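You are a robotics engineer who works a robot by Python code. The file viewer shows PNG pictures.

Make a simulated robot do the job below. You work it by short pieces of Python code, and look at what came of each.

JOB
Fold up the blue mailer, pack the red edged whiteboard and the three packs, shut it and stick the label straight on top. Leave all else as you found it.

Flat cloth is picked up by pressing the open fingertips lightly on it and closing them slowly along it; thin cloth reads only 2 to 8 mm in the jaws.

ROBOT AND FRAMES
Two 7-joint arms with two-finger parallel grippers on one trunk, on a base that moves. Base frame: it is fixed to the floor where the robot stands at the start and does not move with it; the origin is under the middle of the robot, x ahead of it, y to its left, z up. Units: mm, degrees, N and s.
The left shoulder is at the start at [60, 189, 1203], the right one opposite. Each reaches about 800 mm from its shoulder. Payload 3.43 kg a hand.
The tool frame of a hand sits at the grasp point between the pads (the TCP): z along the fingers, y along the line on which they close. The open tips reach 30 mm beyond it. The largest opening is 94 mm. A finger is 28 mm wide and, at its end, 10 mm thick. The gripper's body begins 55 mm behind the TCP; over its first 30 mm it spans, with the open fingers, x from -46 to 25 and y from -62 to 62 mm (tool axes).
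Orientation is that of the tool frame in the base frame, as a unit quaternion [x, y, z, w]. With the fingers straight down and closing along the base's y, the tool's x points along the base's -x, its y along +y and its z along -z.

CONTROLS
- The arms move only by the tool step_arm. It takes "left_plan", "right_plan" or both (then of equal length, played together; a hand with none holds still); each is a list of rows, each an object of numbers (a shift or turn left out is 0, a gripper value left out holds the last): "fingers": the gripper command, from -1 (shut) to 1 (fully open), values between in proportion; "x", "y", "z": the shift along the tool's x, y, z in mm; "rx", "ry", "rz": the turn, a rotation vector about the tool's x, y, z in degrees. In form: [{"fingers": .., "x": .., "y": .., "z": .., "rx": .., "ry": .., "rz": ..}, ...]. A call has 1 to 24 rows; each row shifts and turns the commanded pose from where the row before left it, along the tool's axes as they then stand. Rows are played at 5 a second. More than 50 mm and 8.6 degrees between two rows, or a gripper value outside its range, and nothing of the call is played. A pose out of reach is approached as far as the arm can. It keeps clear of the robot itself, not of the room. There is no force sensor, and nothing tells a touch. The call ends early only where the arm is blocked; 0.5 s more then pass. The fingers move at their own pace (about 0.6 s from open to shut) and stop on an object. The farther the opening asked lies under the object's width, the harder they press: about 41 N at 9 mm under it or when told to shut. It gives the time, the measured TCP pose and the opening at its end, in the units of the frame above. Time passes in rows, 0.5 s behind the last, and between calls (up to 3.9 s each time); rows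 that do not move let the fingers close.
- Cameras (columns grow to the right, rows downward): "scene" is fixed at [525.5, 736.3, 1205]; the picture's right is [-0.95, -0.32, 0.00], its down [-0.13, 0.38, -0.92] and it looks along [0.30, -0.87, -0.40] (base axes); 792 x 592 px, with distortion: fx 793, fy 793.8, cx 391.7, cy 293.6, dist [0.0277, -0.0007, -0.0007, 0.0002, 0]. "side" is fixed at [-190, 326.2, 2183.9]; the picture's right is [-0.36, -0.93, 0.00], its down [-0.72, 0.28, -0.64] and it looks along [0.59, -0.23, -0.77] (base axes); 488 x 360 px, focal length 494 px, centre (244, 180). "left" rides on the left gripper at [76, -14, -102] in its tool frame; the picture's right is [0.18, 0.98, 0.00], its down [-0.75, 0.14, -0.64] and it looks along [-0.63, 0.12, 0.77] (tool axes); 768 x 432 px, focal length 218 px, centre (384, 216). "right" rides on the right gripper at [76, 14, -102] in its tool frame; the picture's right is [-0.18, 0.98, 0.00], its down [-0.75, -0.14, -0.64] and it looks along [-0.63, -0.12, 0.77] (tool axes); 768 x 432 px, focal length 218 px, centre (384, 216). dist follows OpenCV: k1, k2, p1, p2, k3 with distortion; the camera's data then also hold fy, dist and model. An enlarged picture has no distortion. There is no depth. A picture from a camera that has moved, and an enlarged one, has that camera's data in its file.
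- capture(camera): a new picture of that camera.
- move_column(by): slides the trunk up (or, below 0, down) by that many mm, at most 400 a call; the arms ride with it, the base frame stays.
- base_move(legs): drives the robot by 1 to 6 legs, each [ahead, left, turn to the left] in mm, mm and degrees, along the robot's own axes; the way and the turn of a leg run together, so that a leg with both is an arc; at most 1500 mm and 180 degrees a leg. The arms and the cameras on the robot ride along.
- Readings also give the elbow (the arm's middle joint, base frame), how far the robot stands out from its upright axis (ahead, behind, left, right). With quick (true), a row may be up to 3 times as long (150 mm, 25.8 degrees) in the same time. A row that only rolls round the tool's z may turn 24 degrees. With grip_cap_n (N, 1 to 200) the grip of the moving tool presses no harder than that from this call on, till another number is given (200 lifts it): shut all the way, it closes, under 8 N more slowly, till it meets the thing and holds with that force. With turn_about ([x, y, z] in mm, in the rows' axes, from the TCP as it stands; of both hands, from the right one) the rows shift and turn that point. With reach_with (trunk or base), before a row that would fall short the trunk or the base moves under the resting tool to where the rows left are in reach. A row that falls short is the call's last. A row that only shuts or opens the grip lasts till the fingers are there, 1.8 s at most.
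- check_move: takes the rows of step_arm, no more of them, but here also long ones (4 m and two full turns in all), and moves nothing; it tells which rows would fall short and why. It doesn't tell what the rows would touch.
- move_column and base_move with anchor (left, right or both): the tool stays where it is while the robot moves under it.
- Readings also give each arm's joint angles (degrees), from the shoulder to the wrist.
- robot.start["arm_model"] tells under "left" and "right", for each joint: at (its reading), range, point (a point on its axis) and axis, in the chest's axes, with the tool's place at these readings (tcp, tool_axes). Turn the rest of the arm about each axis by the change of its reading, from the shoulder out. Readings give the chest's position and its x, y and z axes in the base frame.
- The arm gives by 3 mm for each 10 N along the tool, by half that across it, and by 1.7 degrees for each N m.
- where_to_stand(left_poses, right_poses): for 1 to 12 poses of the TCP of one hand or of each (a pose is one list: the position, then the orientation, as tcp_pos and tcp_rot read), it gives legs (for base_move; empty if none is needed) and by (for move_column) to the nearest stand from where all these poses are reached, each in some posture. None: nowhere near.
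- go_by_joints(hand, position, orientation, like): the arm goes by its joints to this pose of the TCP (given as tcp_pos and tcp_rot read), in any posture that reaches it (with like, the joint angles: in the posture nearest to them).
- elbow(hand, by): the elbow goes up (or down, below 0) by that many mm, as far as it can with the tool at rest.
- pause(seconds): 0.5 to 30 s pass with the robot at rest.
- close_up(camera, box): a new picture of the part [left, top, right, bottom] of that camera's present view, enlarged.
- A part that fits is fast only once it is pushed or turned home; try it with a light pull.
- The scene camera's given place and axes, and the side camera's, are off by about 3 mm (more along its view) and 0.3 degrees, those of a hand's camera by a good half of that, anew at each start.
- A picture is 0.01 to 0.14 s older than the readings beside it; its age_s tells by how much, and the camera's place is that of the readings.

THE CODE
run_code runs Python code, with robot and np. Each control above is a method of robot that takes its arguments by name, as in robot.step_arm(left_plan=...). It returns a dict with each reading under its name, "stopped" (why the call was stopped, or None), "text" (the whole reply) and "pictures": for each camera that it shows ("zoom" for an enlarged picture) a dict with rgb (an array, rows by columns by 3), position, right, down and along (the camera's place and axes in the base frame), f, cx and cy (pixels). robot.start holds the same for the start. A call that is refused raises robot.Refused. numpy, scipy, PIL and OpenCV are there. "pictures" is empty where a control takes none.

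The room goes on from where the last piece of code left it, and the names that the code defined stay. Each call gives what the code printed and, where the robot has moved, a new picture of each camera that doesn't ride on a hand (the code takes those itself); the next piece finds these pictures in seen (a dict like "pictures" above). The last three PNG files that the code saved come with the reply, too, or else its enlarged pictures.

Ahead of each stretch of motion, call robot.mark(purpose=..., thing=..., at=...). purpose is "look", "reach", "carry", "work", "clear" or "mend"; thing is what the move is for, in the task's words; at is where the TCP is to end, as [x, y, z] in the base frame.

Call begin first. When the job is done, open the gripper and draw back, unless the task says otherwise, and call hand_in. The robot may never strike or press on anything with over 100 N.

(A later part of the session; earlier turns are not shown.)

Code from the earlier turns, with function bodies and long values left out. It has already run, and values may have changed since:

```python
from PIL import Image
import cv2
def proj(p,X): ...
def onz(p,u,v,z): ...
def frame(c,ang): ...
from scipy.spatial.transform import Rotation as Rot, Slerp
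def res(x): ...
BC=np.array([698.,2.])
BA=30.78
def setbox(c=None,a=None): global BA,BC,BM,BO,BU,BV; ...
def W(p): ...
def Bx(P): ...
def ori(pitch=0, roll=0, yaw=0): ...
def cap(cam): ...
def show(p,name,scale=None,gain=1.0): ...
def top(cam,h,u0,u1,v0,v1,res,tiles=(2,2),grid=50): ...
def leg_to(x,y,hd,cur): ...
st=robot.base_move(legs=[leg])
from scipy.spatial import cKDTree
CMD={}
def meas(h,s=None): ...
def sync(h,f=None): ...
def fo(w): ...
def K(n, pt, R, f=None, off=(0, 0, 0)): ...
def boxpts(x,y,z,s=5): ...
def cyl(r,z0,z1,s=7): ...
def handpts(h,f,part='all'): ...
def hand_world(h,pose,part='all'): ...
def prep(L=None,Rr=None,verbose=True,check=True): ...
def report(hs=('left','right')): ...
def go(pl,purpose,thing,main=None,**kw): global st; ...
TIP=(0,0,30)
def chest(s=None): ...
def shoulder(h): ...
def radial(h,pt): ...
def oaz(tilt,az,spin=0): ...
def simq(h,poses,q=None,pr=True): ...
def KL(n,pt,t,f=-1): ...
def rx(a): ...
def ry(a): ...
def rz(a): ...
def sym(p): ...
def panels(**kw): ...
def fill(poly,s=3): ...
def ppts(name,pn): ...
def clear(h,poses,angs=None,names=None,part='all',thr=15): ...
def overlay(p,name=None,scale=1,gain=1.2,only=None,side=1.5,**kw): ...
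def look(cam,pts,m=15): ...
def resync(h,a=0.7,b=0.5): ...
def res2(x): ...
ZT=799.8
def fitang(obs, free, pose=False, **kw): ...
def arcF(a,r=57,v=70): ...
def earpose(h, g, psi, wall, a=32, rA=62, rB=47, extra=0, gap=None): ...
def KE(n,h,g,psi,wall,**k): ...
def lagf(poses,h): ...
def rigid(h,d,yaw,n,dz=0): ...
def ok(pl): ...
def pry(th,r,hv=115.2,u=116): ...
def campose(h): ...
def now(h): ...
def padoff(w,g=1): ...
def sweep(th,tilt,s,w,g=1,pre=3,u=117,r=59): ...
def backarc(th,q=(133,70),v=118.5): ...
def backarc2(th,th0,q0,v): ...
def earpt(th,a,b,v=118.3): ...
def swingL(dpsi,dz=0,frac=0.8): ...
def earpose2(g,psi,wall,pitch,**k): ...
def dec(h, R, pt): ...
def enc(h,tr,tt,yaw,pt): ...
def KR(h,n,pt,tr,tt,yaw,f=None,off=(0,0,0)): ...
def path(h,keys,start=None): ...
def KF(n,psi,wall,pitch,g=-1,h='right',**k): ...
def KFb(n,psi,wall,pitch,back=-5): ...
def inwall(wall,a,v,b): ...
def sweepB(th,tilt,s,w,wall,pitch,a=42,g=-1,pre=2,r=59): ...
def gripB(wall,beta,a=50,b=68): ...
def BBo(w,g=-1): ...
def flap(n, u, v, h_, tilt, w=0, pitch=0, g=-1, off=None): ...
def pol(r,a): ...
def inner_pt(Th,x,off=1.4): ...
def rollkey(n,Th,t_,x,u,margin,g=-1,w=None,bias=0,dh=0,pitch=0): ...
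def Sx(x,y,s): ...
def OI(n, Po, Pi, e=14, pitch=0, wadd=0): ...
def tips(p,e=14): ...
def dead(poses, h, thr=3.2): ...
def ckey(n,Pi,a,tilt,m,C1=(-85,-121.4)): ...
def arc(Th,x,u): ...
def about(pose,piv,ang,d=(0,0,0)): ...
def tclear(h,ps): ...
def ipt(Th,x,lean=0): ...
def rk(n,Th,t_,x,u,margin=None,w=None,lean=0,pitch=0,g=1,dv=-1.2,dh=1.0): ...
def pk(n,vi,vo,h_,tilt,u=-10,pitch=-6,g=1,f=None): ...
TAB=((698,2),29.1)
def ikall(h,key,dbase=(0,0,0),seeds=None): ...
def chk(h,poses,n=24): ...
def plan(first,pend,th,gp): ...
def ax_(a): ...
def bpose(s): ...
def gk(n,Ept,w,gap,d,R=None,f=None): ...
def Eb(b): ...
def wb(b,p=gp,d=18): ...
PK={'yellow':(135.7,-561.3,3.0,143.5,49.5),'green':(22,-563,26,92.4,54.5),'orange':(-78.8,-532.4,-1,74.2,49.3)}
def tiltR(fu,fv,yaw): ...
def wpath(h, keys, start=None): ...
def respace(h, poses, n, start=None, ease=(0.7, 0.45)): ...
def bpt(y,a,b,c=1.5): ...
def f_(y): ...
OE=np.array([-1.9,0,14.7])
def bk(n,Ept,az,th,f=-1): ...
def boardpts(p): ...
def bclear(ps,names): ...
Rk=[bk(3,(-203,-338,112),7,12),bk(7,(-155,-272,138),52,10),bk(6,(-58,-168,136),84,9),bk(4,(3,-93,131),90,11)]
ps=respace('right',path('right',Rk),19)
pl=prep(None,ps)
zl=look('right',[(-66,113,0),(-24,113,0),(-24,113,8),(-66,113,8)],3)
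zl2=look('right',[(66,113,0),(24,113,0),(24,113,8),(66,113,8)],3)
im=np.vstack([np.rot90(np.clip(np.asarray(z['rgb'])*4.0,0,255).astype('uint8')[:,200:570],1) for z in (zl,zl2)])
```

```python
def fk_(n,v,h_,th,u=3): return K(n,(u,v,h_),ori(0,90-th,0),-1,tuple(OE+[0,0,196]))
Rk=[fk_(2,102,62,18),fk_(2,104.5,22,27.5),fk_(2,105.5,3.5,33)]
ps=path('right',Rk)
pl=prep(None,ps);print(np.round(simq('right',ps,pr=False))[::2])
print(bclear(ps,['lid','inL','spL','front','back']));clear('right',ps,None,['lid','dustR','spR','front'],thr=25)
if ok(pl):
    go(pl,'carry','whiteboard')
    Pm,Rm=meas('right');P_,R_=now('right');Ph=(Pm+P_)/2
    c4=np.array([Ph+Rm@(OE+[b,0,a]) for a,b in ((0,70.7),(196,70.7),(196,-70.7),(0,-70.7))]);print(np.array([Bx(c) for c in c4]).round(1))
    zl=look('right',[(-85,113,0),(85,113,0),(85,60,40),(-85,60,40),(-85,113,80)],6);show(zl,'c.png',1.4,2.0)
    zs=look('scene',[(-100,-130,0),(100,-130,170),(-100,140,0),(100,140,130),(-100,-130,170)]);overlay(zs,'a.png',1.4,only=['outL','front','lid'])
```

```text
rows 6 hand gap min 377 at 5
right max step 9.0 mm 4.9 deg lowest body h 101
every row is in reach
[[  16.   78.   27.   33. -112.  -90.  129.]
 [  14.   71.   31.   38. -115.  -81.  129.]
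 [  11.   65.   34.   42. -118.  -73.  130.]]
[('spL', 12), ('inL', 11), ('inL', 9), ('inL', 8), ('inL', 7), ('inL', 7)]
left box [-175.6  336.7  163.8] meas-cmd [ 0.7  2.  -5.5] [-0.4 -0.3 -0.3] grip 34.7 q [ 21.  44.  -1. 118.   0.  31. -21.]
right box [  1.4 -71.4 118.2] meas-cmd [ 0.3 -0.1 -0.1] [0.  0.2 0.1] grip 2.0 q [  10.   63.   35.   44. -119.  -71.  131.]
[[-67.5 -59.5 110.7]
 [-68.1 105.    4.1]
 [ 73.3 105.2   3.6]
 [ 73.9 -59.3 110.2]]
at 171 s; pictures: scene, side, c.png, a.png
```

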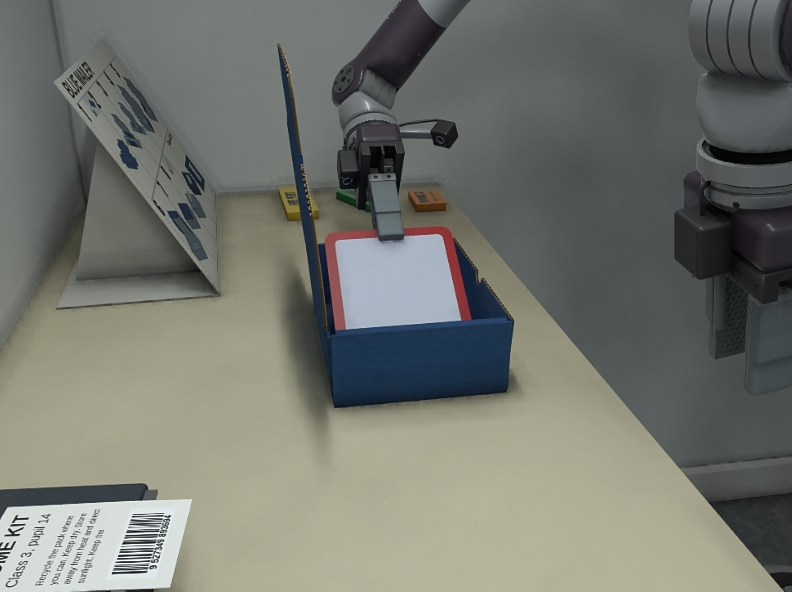

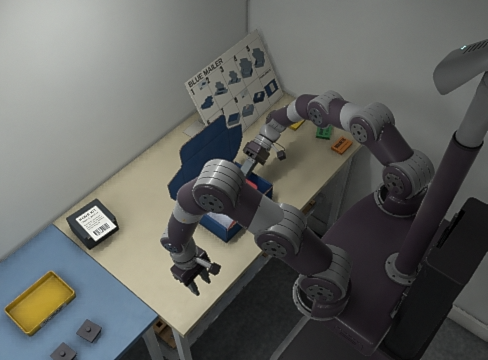

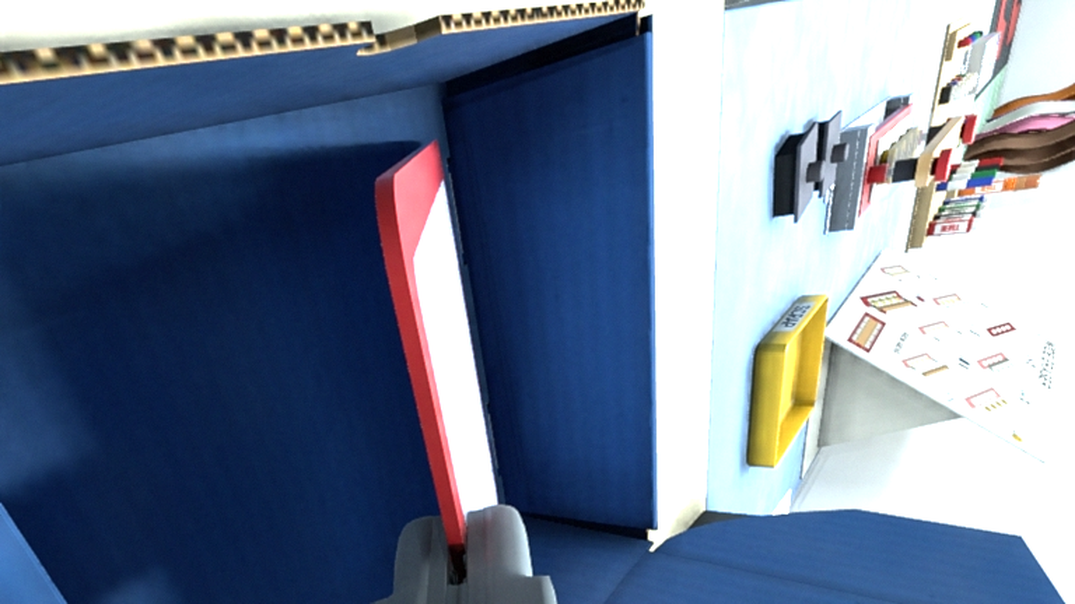

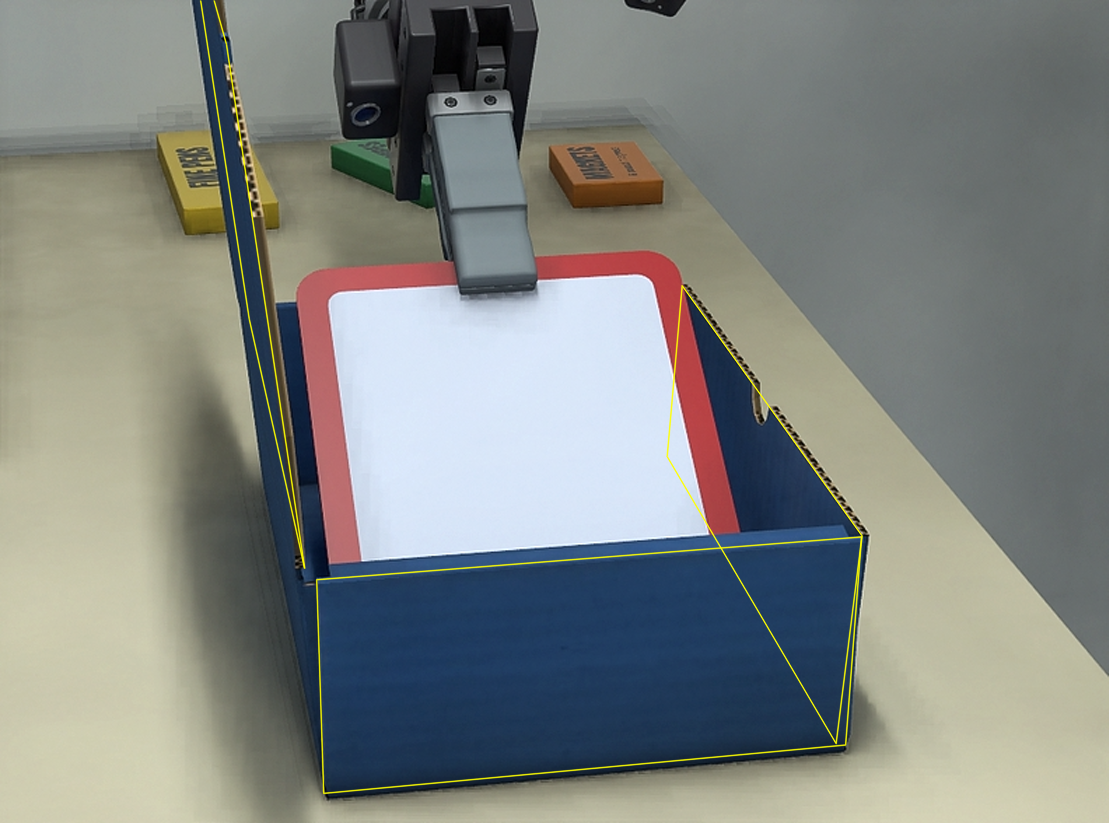

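```python
def low(n,th,al,w,pitch,d=15,b=1.5,u=3-1.9):
    t_=np.radians(th);Eb_=np.array([u,111.3-196*np.cos(t_)-1.5*np.sin(t_)+b,4.3+196*np.sin(t_)-1.5*np.cos(t_)])
    R=ori(0,90-al,0);R=Rot.from_rotvec(R[:,1]*np.radians(-pitch)).as_matrix()@R
    return K(n,Eb_,R,fo(w),(0,-w/2,30-d))
sq=[(32,33,3,0),(30,35,11,0),(26.5,41,20,2),(23,48,28,4),(19.5,55,36,6),(16.5,62,42,8),(14,67.5,46,10),(12,71,50,11)]
ps=[low(1,*a)[1:] for a in sq];print((BM.T@ps[-1][1])[:,2])
clear('right',ps,None,['lid','dustR','spR','inR','front'],thr=12)
Lp=lagf(ps,'right');Lp[0]=(Lp[0][0],Lp[0][1],-1);Lp[1]=(Lp[1][0],Lp[1][1],fo(5))
P,R,f=ps[-1];out=[(P-R[:,2]*z_,R,f) for z_ in (8,22,45)]
pl=prep(None,Lp+out);print(np.round(simq('right',Lp+out,pr=False))[::2])
```

```text
[ 0.190809    0.31958655 -0.92814674]
4 tip [  3. -49.  66.] {'spR': 9.7, 'inR': 9.7}
5 tip [  3. -50.  55.] {'spR': 6.0, 'inR': 6.0}
6 tip [  4. -51.  45.] {'spR': 4.1, 'inR': 4.1}
7 tip [  4. -51.  38.] {'spR': 2.9, 'inR': 3.0}
rows 12 hand gap min 351 at 7
right max step 23.0 mm 7.3 deg lowest body h 98
every row is in reach
[[   9.   63.   35.   44. -118.  -70.  131.]
 [   7.   58.   38.   47. -121.  -61.  131.]
 [   3.   51.   42.   53. -125.  -45.  134.]
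 [  -3.   48.   43.   58. -130.  -29.  140.]
 [  -4.   48.   43.   59. -133.  -25.  143.]
 [  -4.   44.   43.   62. -134.  -25.  143.]]
at 171 s; pictures: scene, side
```

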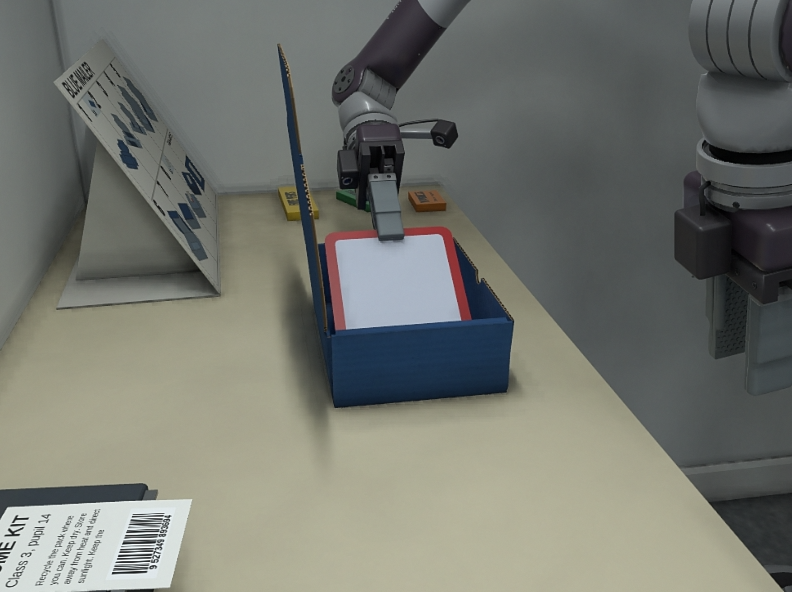

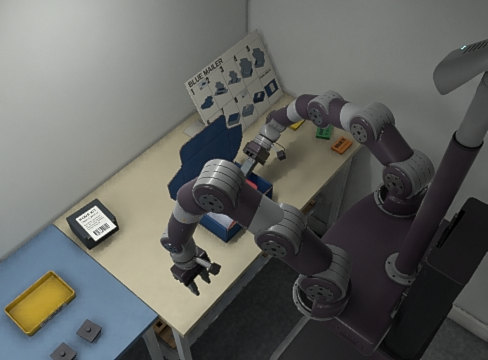

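```python
sq=[(32,33,3,0),(30,35,13,0),(26.5,41,23,2),(23,48,33,4),(19.5,55,42,6),(16.5,62,42,8),(14,68,42,10),(11.5,72.5,42,11)]
ps=[low(1,*a)[1:] for a in sq]
clear('right',ps,None,['lid','dustR','spR','inR','front'],thr=8)
Lp=lagf(ps,'right')[:-1];Lp[0]=(Lp[0][0],Lp[0][1],-1);Lp[1]=(Lp[1][0],Lp[1][1],fo(5))
P,R,f=ps[-1];out=[(P-R[:,2]*z_,R,f) for z_ in (7,20,42,62)]
pl=prep(None,Lp,verbose=False)
if ok(pl):
    go(pl,'carry','whiteboard: lower it into the box')
    show(cap('right'),'a.png',1.4,1.6)
    pl=prep(None,out,verbose=False)
    if ok(pl):
        go(pl,'clear','whiteboard')
        pr=cap('right');overlay(pr,'b.png',1.4,1.5,only=['outL','inL','front','back','base'],side=-1.4)
        zs=look('scene',[(-100,-130,0),(100,-130,170),(-100,140,0),(100,140,130),(-100,-130,170)]);overlay(zs,'c.png',1.4,only=['outL','front','lid'])
```

```text
5 tip [  3. -50.  55.] {'spR': 6.0, 'inR': 6.0}
6 tip [  4. -53.  44.] {'spR': 4.5, 'inR': 4.5}
7 tip [  4. -55.  34.] {'spR': 3.3, 'inR': 3.3}
left box [-175.4  337.   163.6] meas-cmd [ 0.9  2.3 -5.7] [-0.4 -0.3 -0.4] grip 34.7 q [ 21.  44.  -1. 118.   0.  31. -21.]
right box [ -3.  -64.9  64. ] meas-cmd [-1.2 -0.9  1.7] [0.2 0.  0.1] grip 42.0 q [  -4.   47.   44.   59. -135.  -24.  145.]
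left box [-175.7  337.   163.7] meas-cmd [ 0.6  2.2 -5.6] [-0.4 -0.3 -0.3] grip 34.7 q [ 21.  44.  -2. 118.   0.  31. -21.]
right box [-12.7 -83.8 121.9] meas-cmd [ 0.9 -1.5  1.6] [0.2 0.1 0. ] grip 41.5 q [  -2.   36.   43.   69. -138.  -26.  146.]
at 175 s; pictures: scene, side, a.png, b.png, c.png
```

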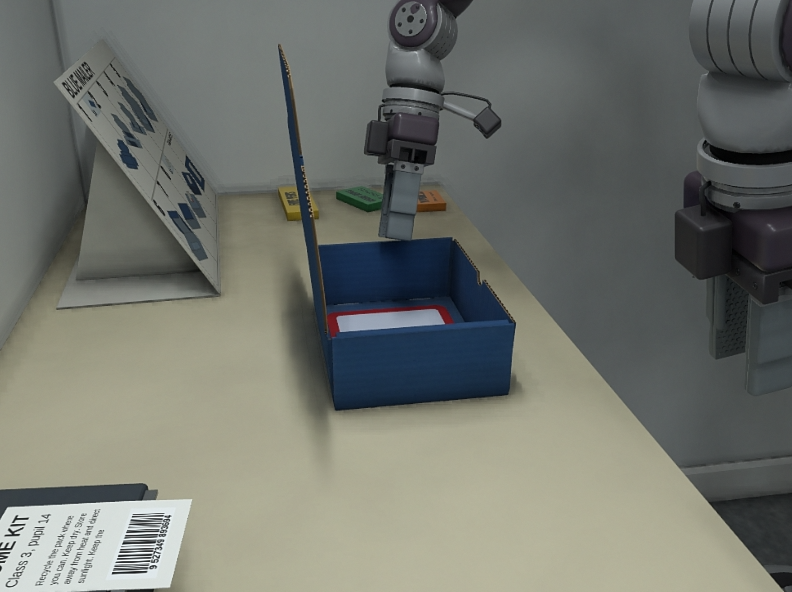

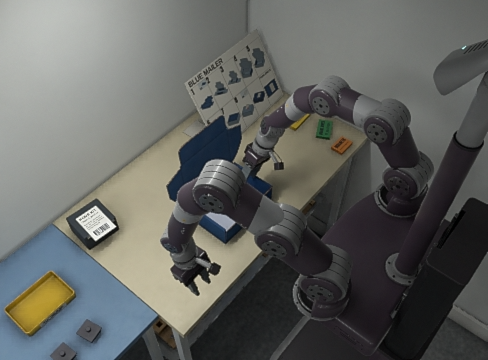

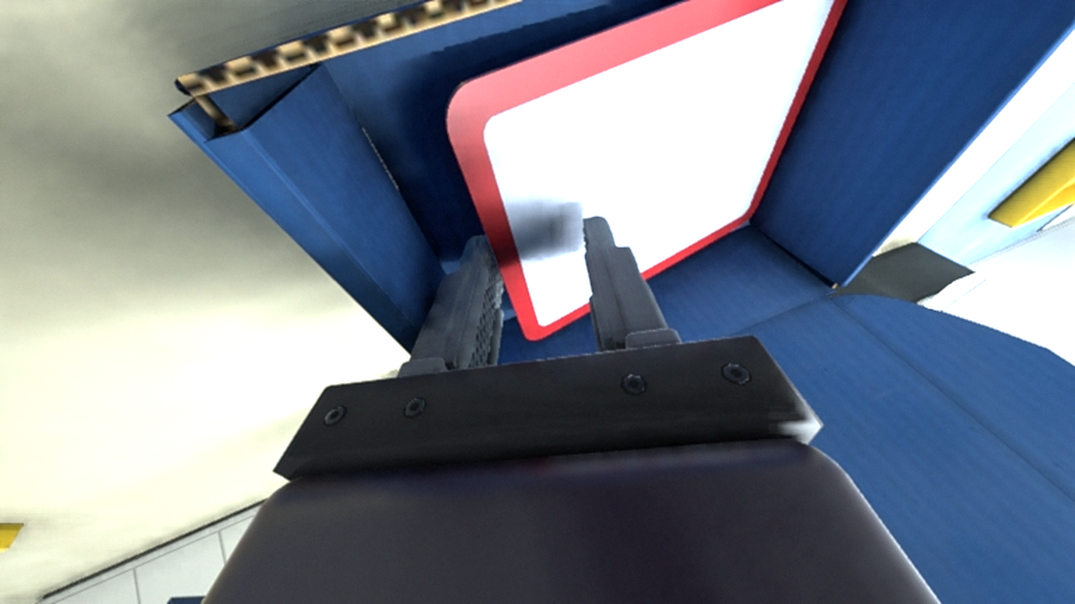

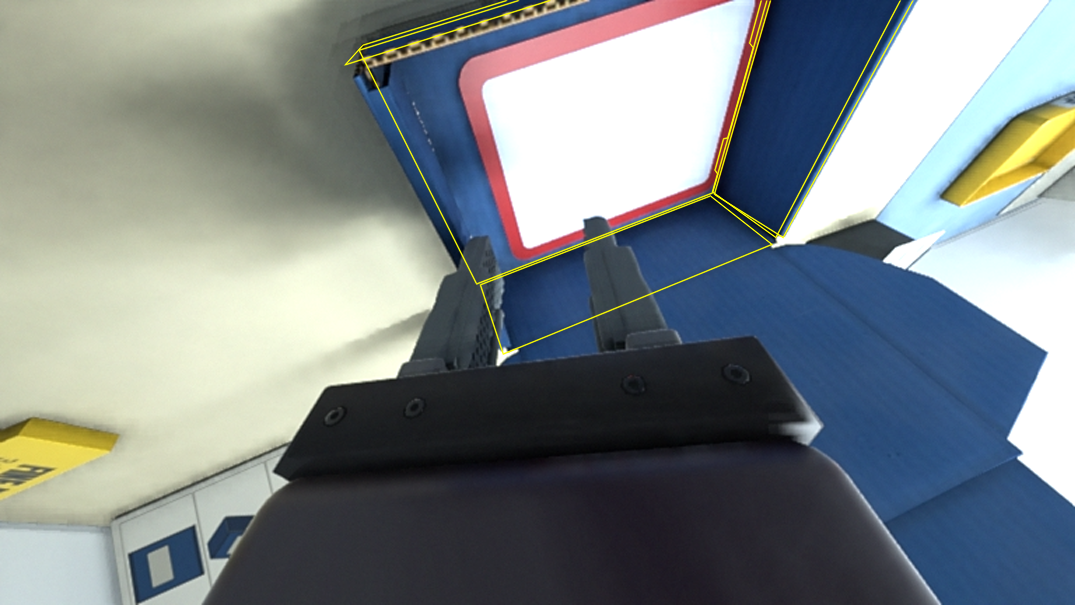

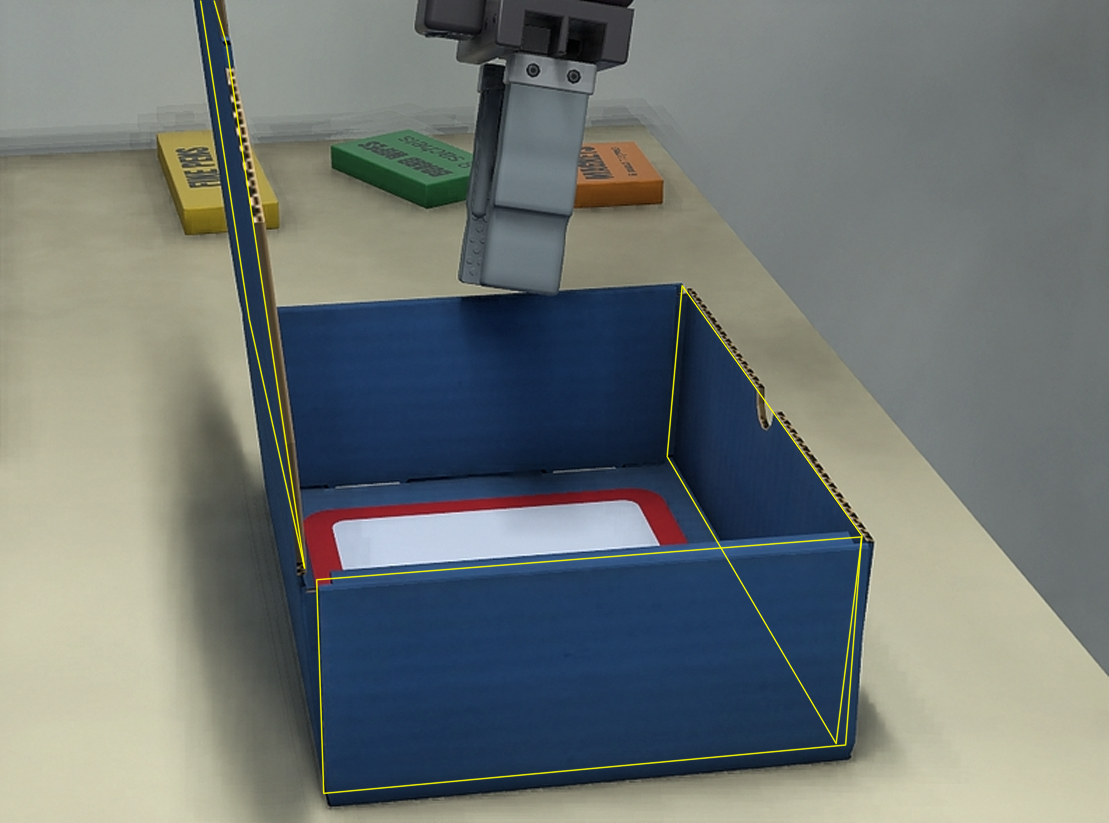

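```python
setbox(W((-1.0,5.0,0))[:2]);BOX=(BC.copy(),BA)
for px in [(468,110),(510,225),(560,25),(700,0),(640,220)]: print('board edge',Bx(onz(pr,*Sx(*px,1.4),ZT+6)).round(1))
setbox(*TAB)
cur=st['robot x, y, heading'];b0=Bx([cur[0],cur[1],ZT]);b1=np.array([-405,-125,0.]);db=b1-b0;print(b0,db)
ou,ov,oa=PK['orange'][:3]
Rf=tiltR(-5,0,oa);tipf=np.array([ou-db[0],ov-db[1],62]);wf=tipf-235*Rf[:,2]
keys=[(3,(-25,-235,325),(13,15),0,fo(60)),(4,(-95,-330,325),(13,2),0,fo(80)),(3,(-135,-395,315),(6,-5),0,1),(3,wf,(-5,0),oa,1)]
ps=wpath('right',keys)
for p,q in zip(ps,simq('right',ps,pr=False)): print(Bx(p[0]+p[1]@np.array(TIP)).round(),np.round(q))
pl=prep(None,ps)
setbox(*BOX);clear('right',ps,None,['lid','dustR','spR','outR','front'],thr=25);setbox(*TAB)
```

```text
board edge [-46.3 -84.4   6. ]
board edge [ 35.4 -80.9   6. ]
board edge [-69.6 -24.6   6. ]
board edge [-61.1  60.8   6. ]
board edge [79.  34.3  6. ]
[-480.63917953  -10.01194767    0.        ] [  75.63917953 -114.98805233    0.        ]
[  46. -132.   97.] [  -0.   34.   45.   70. -137.  -25.  143.]
[  38. -152.  102.] [   2.   31.   48.   71. -136.  -24.  138.]
[  27. -175.  104.] [   5.   28.   50.   73. -136.  -23.  135.]
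[  12. -205.  102.] [   8.   25.   52.   75. -137.  -22.  132.]
[  -6. -243.   99.] [  12.   23.   53.   78. -140.  -19.  130.]
[ -25. -284.   97.] [  17.   21.   54.   81. -144.  -16.  129.]
[ -42. -322.   96.] [  21.   21.   54.   83. -148.  -13.  127.]
[ -64. -359.   93.] [  26.   22.   52.   86. -155.  -10.  129.]
[ -91. -394.   88.] [  31.   31.   35.   99. -163.   -5.  131.]
[-110. -415.   82.] [  34.   57.  -11.  126. -163.   -1.  128.]
[-125. -421.   75.] [  37.   59.  -12.  125. -163.   -3.  126.]
[-142. -419.   67.] [  39.   60.  -12.  125. -163.   -6.  124.]
[-154. -417.   62.] [  40.   61.  -12.  124. -163.   -8.  124.]
rows 13 hand gap min 370 at 0
right max step 43.4 mm 4.8 deg lowest body h 144
right hand would fall short: row 10, 11, 12 (row 10: joint 5 at its end (1 is at the shoulder); short by 9.0 mm and 1.0 degrees; another posture of the arm reaches the last pose; with reach_with the robot looks for a place from which the rows are in reach)
0 tip [-13. -94.  97.] {'spR': 7.1, 'outR': 7.1}
1 tip [ -21. -114.  102.] {'spR': 23.8, 'outR': 23.8}
at 175 s; pictures: scene, side
```

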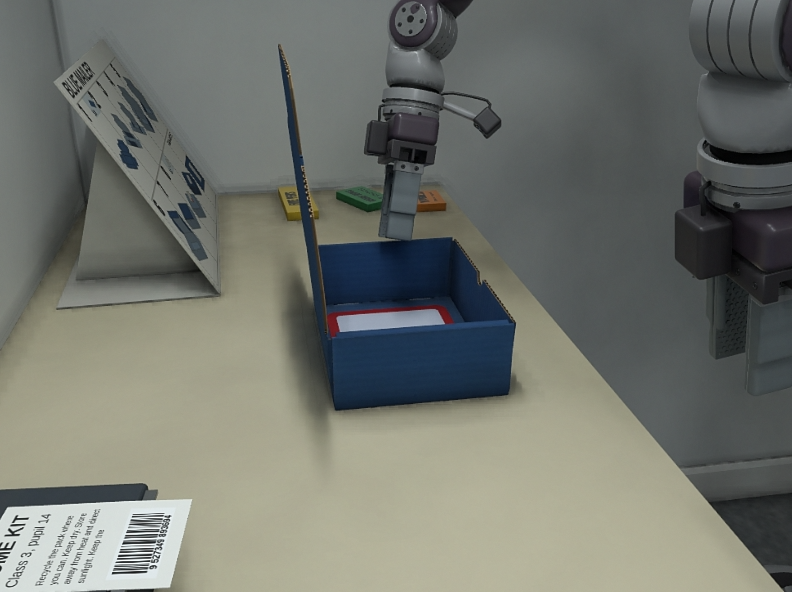

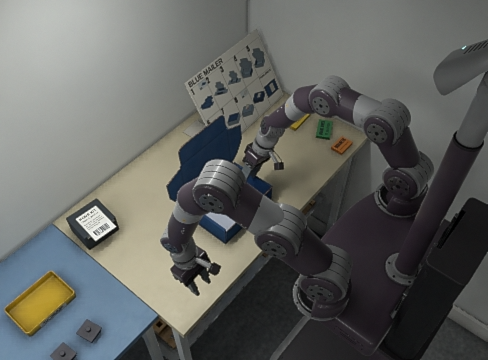

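```python
def TK(n,pt,fu,fv,yaw,f,off=TIP): return K(n,pt,tiltR(fu,fv,yaw),f,off)
Rk=[TK(3,(22,-185,108),22,17,0,fo(60)),TK(4,(-40,-300,104),28,0,0,fo(85)),TK(3,(-95,-380,92),16,-11,0,1),TK(4,tipf,-5,0,oa,1)]
ps=path('right',Rk)
for p,q in zip(ps,simq('right',ps,pr=False)): print(Bx(p[0]+p[1]@np.array(TIP)).round(),np.round(q))
pl=prep(None,ps)
setbox(*BOX);clear('right',ps,None,['lid','dustR','spR','outR','front'],thr=25);setbox(*TAB)
```

```text
[  45. -135.   98.] [   0.   31.   51.   69. -130.  -24.  135.]
[  34. -159.  104.] [   4.   22.   62.   67. -121.  -22.  122.]
[  22. -185.  108.] [   8.   14.   72.   65. -114.  -22.  111.]
[   8. -212.  108.] [  12.    7.   81.   63. -110.  -20.  103.]
[  -7. -241.  107.] [  15.   -0.   89.   62. -107.  -17.   96.]
[ -23. -271.  106.] [  17.   -6.   94.   63. -103.  -14.   88.]
[ -40. -300.  104.] [ 20.  -8.  94.  68. -91. -10.  72.]
[ -58. -330.  101.] [ 22.  -9.  94.  69. -93.  -5.  71.]
[ -77. -359.   97.] [ 25.  -4.  86.  75. -95.  -0.  70.]
[ -95. -380.   92.] [ 27.   5.  74.  82. -96.   2.  67.]
[-112. -394.   85.] [ 30.  18.  56.  92. -95.   3.  64.]
[-129. -404.   76.] [ 33.  41.  20. 112. -88.   3.  55.]
[-144. -412.   68.] [ 35.  57.  -8. 123. -23.   8. -12.]
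[-154. -417.   62.] [ 37.  60.  -9. 119. -12.  14. -24.]
rows 14 hand gap min 373 at 0
right max step 32.3 mm 7.0 deg lowest body h 144
every row is in reach
0 tip [-15. -97.  98.] {'spR': 7.8, 'outR': 8.0}
at 175 s; pictures: scene, side
```

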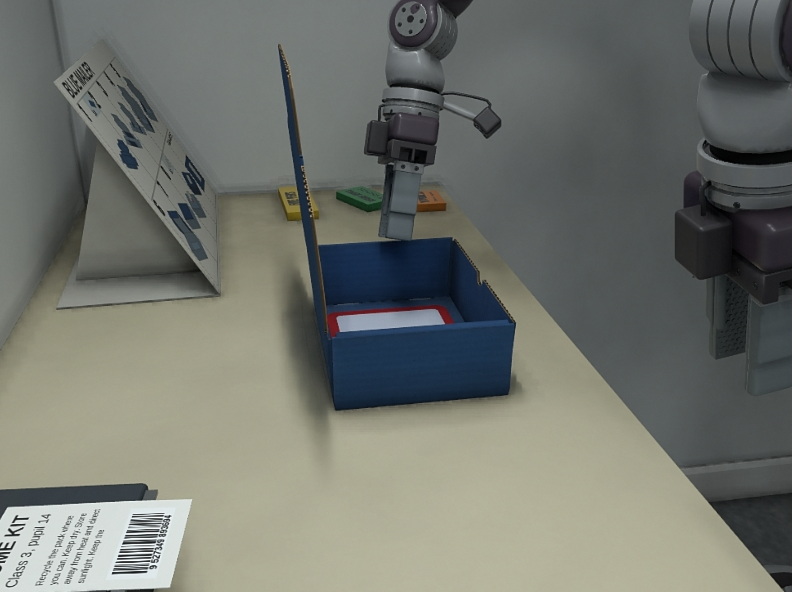

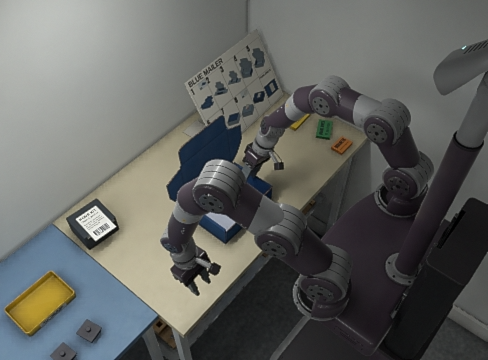

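```python
if ok(pl) and not go(pl,'reach','magnets pack'):
    cur=st['robot x, y, heading'];Wb=W(b1);leg=leg_to(Wb[0],Wb[1],cur[2],cur);print(leg)
    robot.mark(purpose='reach',thing='magnets pack',at=[float(round(x,1)) for x in CMD['right'][0]+BM@db])
    st=robot.base_move(legs=[leg]);print(st['stopped'],st['robot x, y, heading'],Bx([*st['robot x, y, heading'][:2],ZT]))
    sync('right');sync('left');report()
    pr=cap('right');show(pr,'a.png',1.4,1.1)
```

```text
left box [-113.6  293.7  164. ] meas-cmd [ 0.6  1.6 -5.3] [-0.4 -0.3 -0.3] grip 34.7 q [ 21.  43.   1. 117.   0.  31. -21.]
right box [-152.  -418.    91.1] meas-cmd [-0.2 -0.6 -0.8] [ 0.3  0.  -0.1] grip 93.9 q [ 37.  48.  13. 108. -10.  16. -27.]
[77.23729045420382, -113.92075588800307, 0.0]
None [406.8, -303.8, 28.1] [-403.16383068 -125.57868302    0.        ]
left box [-33.5 172.6 164. ] meas-cmd [0. 0. 0.] [0. 0. 0.] grip 34.7 q [ 21.  43.   1. 116.   0.  31. -21.]
right box [ -78.6 -538.4   92.7] meas-cmd [0. 0. 0.] [0. 0. 0.] grip 93.9 q [ 37.  48.  13. 108. -10.  16. -26.]
at 180 s; pictures: scene, side, a.png
```

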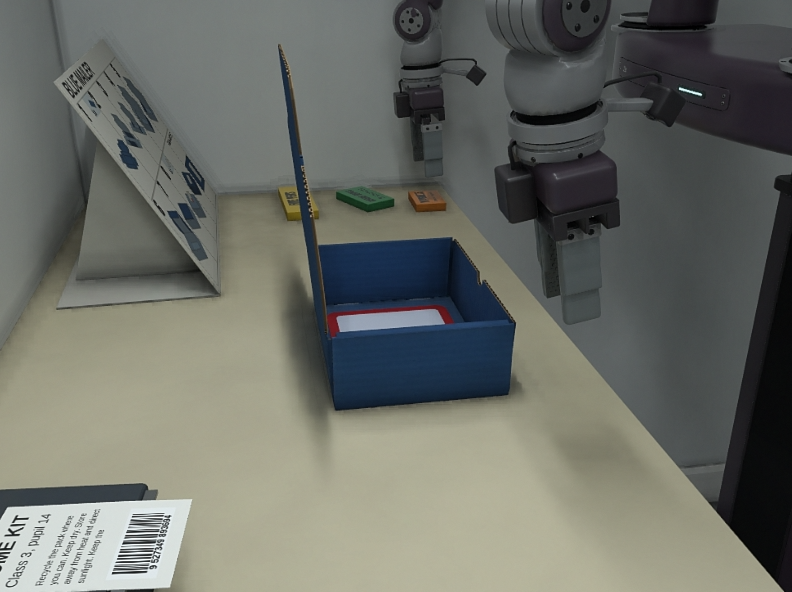

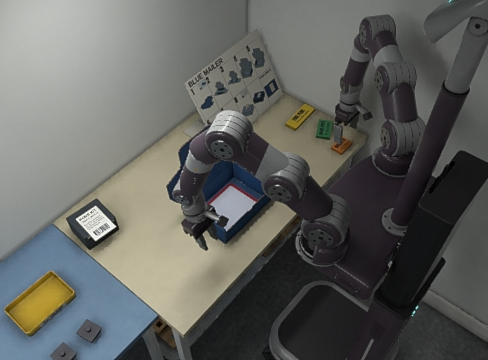

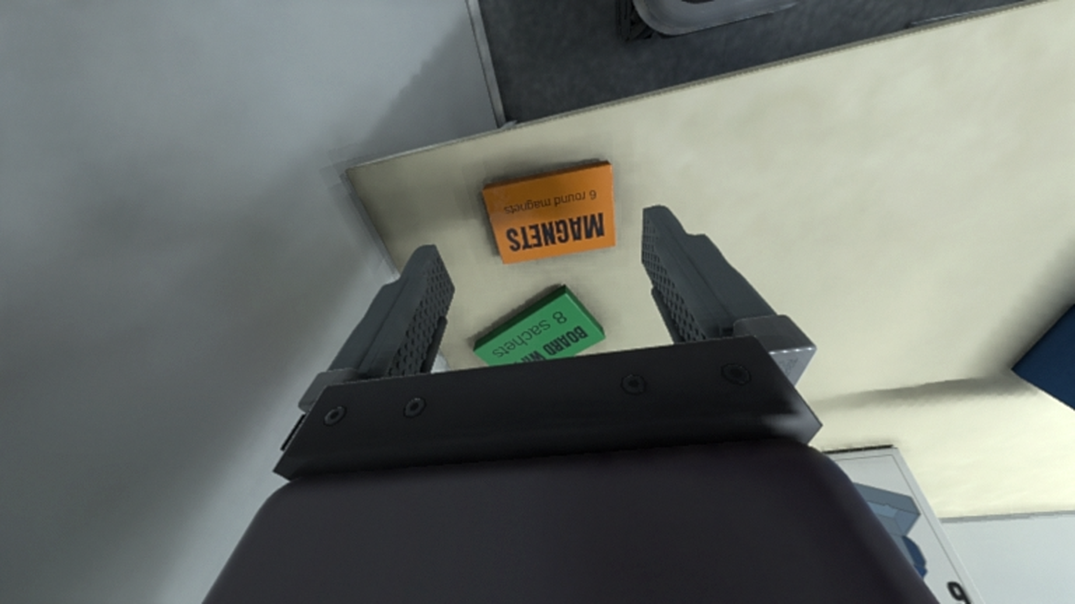

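```python
def quad(p,pxs,s,h):
    Q=np.array([Bx(onz(p,*Sx(*px,s),ZT+h)) for px in pxs]);print(Q[:,:2].round(1).tolist(),'centre',Q.mean(0)[:2].round(1),'sides',[round(np.linalg.norm(Q[i]-Q[i-1]),1) for i in range(len(Q))],'ang',[round(np.degrees(np.arctan2(*(Q[i]-Q[i-1])[1::-1])),1) for i in range(len(Q))]);return Q
Q=quad(pr,[(482,191),(612,166),(614,246),(504,264)],1.4,14)
quad(pr,[(565,291),(604,338),(473,349)],1.4,14)
print(Bx(now('right')[0]).round(1),Bx(st['right_elbow']).round(),shoulder('right').round())
setbox(*BOX);a=top('side',6,-110,110,-140,140,0.35,(2,2));show(a,'a.png',gain=1.2);setbox(*TAB)
```

```text
[[-101.3, -569.6], [-99.5, -494.8], [-51.1, -497.0], [-52.6, -569.9]] centre [ -76.1 -532.8] sides [np.float64(48.7), np.float64(74.9), np.float64(48.4), np.float64(73.0)] ang [np.float64(179.6), np.float64(88.6), np.float64(-2.6), np.float64(-91.2)]
[[-23.2, -533.2], [26.4, -510.0], [17.8, -616.1]] centre [   7.  -553.1] sides [np.float64(92.5), np.float64(54.8), np.float64(106.5)] ang [np.float64(116.3), np.float64(25.0), np.float64(-94.6)]
[ -76.3 -538.9   92.6] [-131. -481.  554.] [-346. -316.  403.]
at 180 s; pictures: a.png
```

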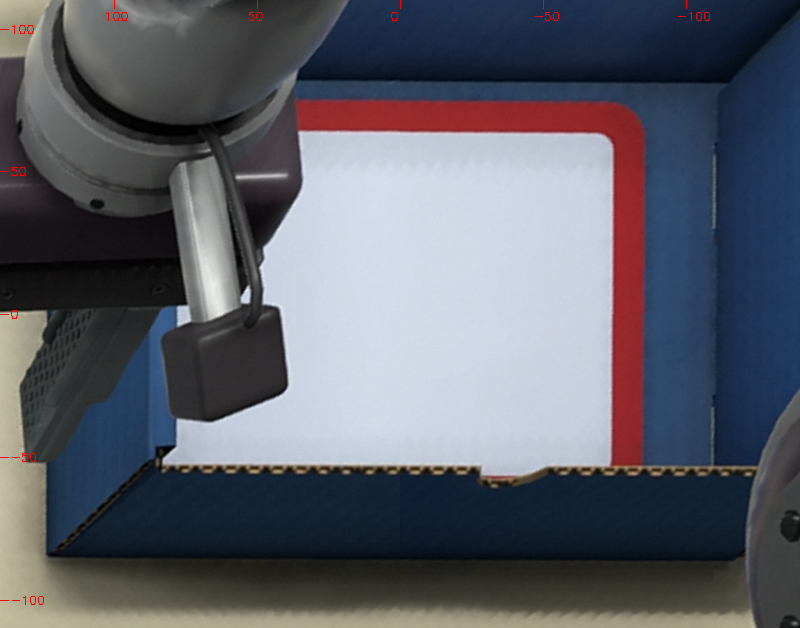

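```python
def B2T(p):
    c,a=BOX;o,U,V=frame(c,a);return Bx(o+np.array([0,0,ZT])+p[0]*U+p[1]*V+np.array([0,0,p[2]]))
dA=BOX[1]-29.1
def boxclear(h,ps,thr=10,names=('lid','dustR','dustL','back','front','spR','spL','inR','inL')):
    setbox(*BOX);clear(h,ps,None,list(names),thr=thr);setbox(*TAB)
g=(-77.8,-532.4,4.5)
a=path('right',[TK(2,(g[0],g[1],26),-5,0,-1.3,1),TK(2,g,-5,0,-1.3,1)]);a+=[(a[-1][0],a[-1][1],fo(69))]
d=B2T((-41,35,11))
Rk=[TK(3,(g[0]+2,g[1]+25,62),-5,0,-1.3,fo(69)),TK(6,(-35,-290,118),-5,0,-1,fo(69)),TK(6,d+[-3,-25,104],-5,0,dA,fo(69)),TK(3,d+[0,0,42],-5,0,dA,fo(69)),TK(3,d,-5,0,dA,fo(69))]
b=path('right',Rk,start=a[-1])
pl=prep(None,a+b,check=False);boxclear('right',b,25);print(np.round(simq('right',a+b,pr=False))[::4]);chk('right',a+b)
```

```text
rows 26 hand gap min 88 at 21
right max step 54.6 mm 0.2 deg lowest body h 87
[[ 36.  51.  14. 106. -13.  14. -24.]
 [ 36.  57.  16. 101. -16.  11. -20.]
 [ 29.  44.  15. 113. -11.  14. -18.]
 [  2.  36.  14. 119.  -1.  16.  -1.]
 [-27.  45.   8. 103.   4.  29.  23.]
 [-39.  60.   1.  81.   4.  42.  35.]
 [-40.  73.   1.  71.   5.  39.  35.]]
every row is in reach
at 180 s; pictures: scene, side
```

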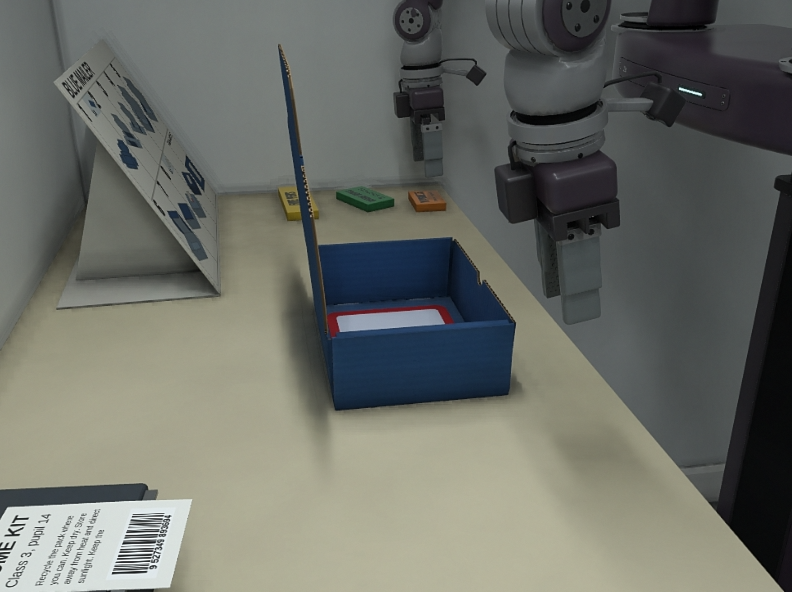

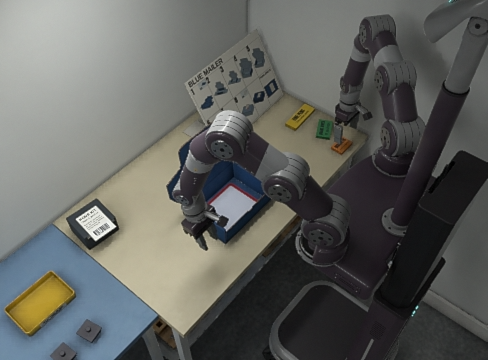

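```python
d=B2T((-41,35,12))
Rk=[TK(3,(g[0]+2,g[1]+25,62),-5,0,-1.3,fo(69)),TK(7,(-35,-290,118),-5,0,-1,fo(69)),TK(7,d+[-3,-25,100],-5,0,dA,fo(69)),TK(3,d+[0,0,38],-5,0,dA,fo(69)),TK(3,d,-5,0,dA,fo(69))]
pl=prep(None,a,verbose=False)
if ok(pl) and not go(pl,'reach','magnets pack'):
    print('tip h',Bx(meas('right')[0]+meas('right')[1]@np.array(TIP)).round(1))
    if 70.5<st['right_grip_width']<77:
        pl=prep(None,Rk)
        if ok(pl): go(pl,'carry','magnets pack')
setbox(*BOX);Pm,Rm=meas('right');P_,R_=now('right');print(Bx(Pm+Rm@np.array(TIP)).round(1),Bx(P_+R_@np.array(TIP)).round(1))
pr=cap('right');overlay(pr,'a.png',1.4,1.3,only=['front','back','base'],side=1.4)
zs=look('side',[(-100,-130,0),(100,-130,100),(-100,140,0),(100,140,100)],4);show(zs,'b.png',2,1.3);setbox(*TAB)
```

```text
left box [-34.  175.1 163.1] meas-cmd [-0.5  2.6 -0.9] [-0.  -0.1  0. ] grip 34.7 q [ 21.  43.   1. 117.   0.  31. -21.]
right box [ -74.8 -534.1   34.4] meas-cmd [ 0.4 -1.7  0. ] [ 0.2  0.1 -0.1] grip 74.1 q [ 36.  57.  16. 101. -14.  11. -21.]
tip h [ -77.5 -534.     4.5]
rows 23 hand gap min 89 at 18
right max step 46.6 mm 0.2 deg lowest body h 94
every row is in reach
left box [-34.  174.8 163.1] meas-cmd [-0.5  2.2 -0.9] [-0.  -0.1  0. ] grip 34.7 q [ 21.  43.   1. 117.   0.  31. -21.]
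right box [22.2 -0.6 41. ] meas-cmd [ 0.6  2.5 -0.9] [-0.3 -0.1 -0.2] grip 74.1 q [-40.  73.   5.  67.   5.  39.  36.]
[-40.4  37.4  11.1] [-39.   38.2  12.9]
at 188 s; pictures: scene, side, a.png, b.png
```

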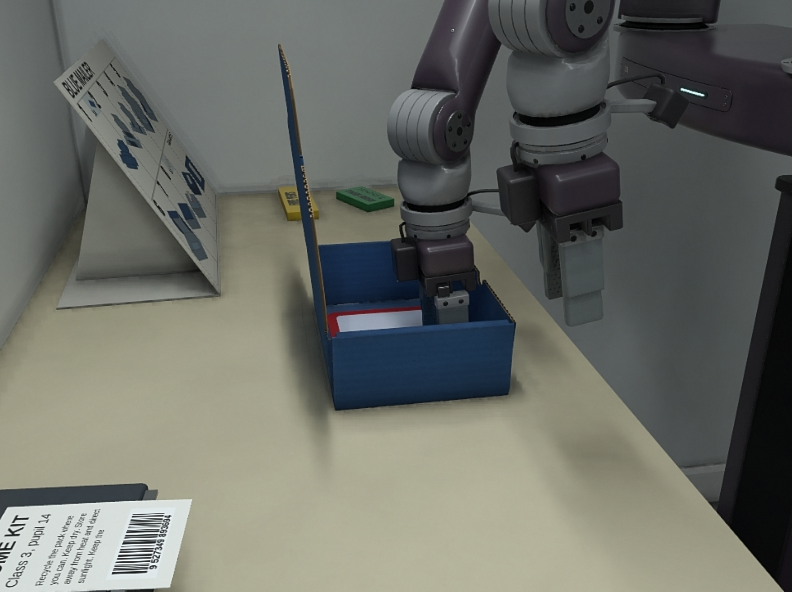

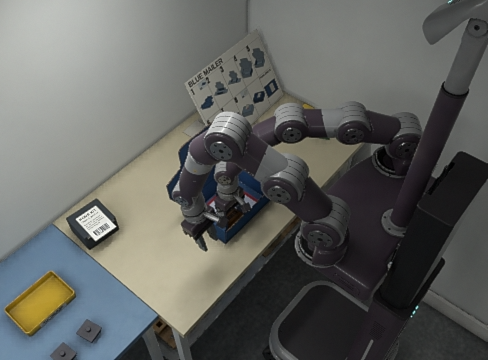

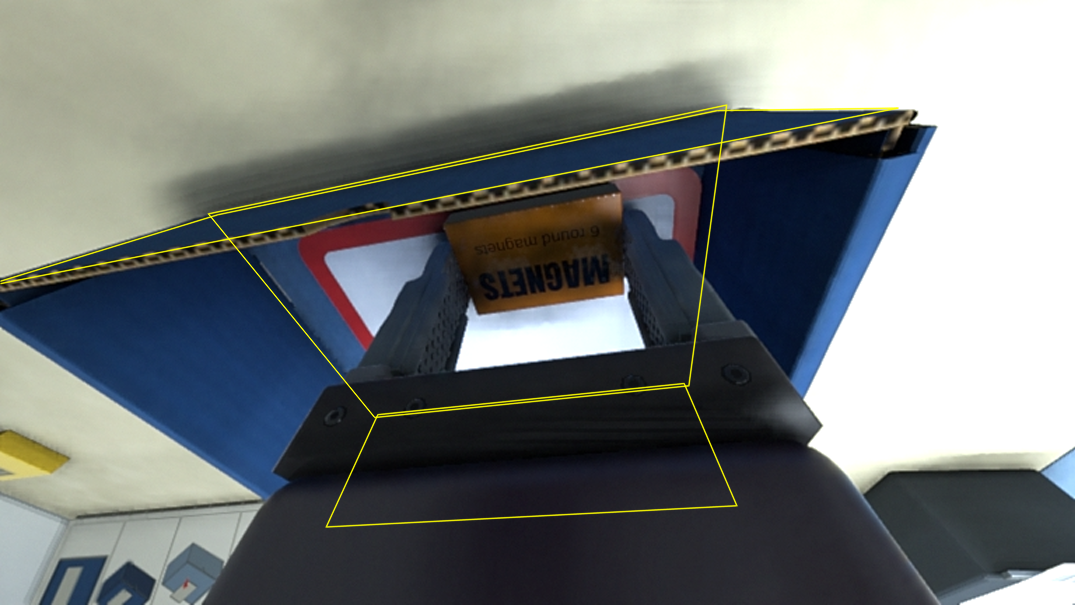

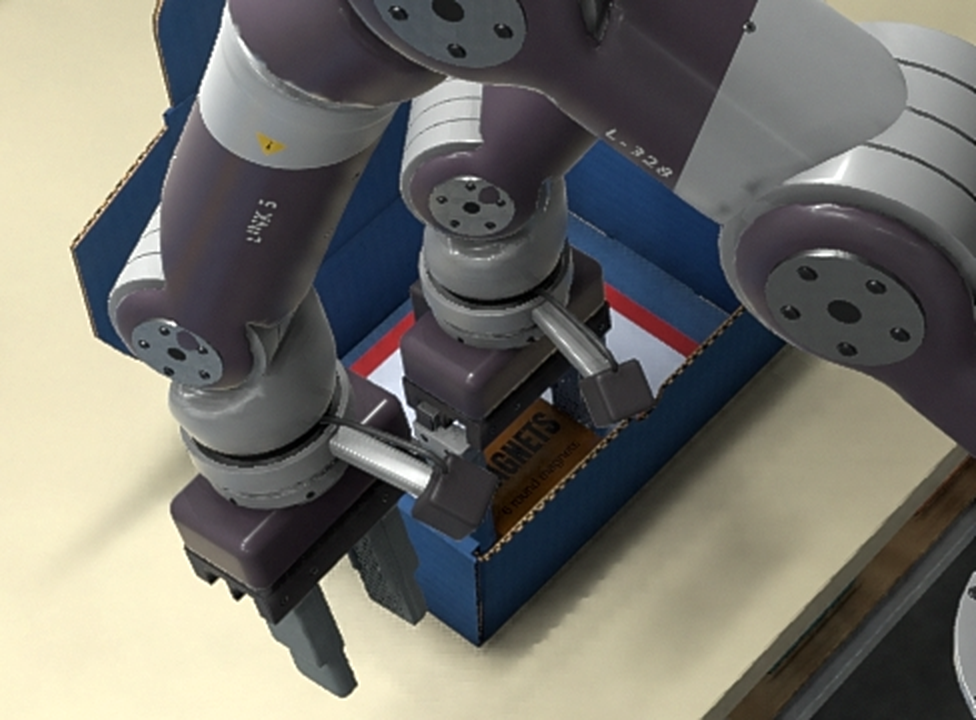

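```python
d0=Bx(CMD['right'][0]+CMD['right'][1]@np.array(TIP));P,R,f=CMD['right']
Rrel=tiltR(2,3.5,-90);ga=25.5;gc=np.array([22,-563,0.])+rz(ga)@[0,6,0]
Rgk=rz(ga)@Rrel
Rk=[TK(3,d0+[0,-3,70],-4,0,0,fo(84)),TK(3,d0+[-3,-85,102],-2,0,-6,fo(84)),TK(7,(10,-400,100),0,2,-48,fo(80)),K(5,gc+[0,0,42],Rgk,fo(76),TIP)]
ps=[(P,R,fo(84))]+dead(path('right',Rk,start=(P,R,fo(84))),'right')
pl=prep(None,ps);boxclear('right',ps,15);print(np.round(simq('right',ps,pr=False))[::3])
print('rightmost',round(min(((hand_world('right',p)-BO)@BV).min() for p in ps)))
if ok(pl):
    go({'right':ps[:6]},'clear','magnets pack') or go({'right':ps[6:]},'reach','board wipes pack')
    pr=cap('right');show(pr,'a.png',1.4,1.1);print(Bx(st['right_elbow']).round(),st['stands out'])
    setbox(*BOX);a=top('side',20,-110,110,-140,140,0.35,(2,2));show(a,'b.png',gain=1.2);setbox(*TAB)
```

```text
rows 19 hand gap min 86 at 3
right max step 49.6 mm 7.2 deg lowest body h 94
every row is in reach
[[-40.  73.   5.  67.   5.  38.  35.]
 [-40.  61.   5.  76.   4.  41.  36.]
 [-32.  48.  10.  93.   2.  31.  35.]
 [-15.  40.  15. 105.   4.  21.  33.]
 [  8.  39.  17. 107.   6.  17.  29.]
 [ 25.  47.  15.  98.   7.  21.  24.]
 [ 35.  60.  11.  83.   7.  29.  22.]]
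rightmost -622
left box [-33.8 175.3 162.8] meas-cmd [-0.3  2.7 -1.2] [-0.2  0.1  0. ] grip 34.7 q [ 21.  43.   1. 117.   0.  31. -21.]
right box [ 19.9 -51.2 137.1] meas-cmd [ 1.3  1.5 -1.8] [-0.1 -0.2  0.2] grip 84.0 q [-36.  51.   9.  87.   2.  35.  36.]
left box [-32.7 174.3 163.7] meas-cmd [ 0.7  1.8 -0.3] [ 0.2 -0.2 -0.1] grip 34.7 q [ 21.  41.   4. 115.   0.  32. -21.]
right box [  22.5 -557.4   68.7] meas-cmd [ 3.2  2.3 -3.2] [-0.1  0.1  0.2] grip 76.9 q [34. 60.  9. 85.  7. 28. 23.]
[-100. -487.  507.] [489.0, 255.0, 371.0, 492.0]
at 194 s; pictures: scene, side, a.png, b.png
```

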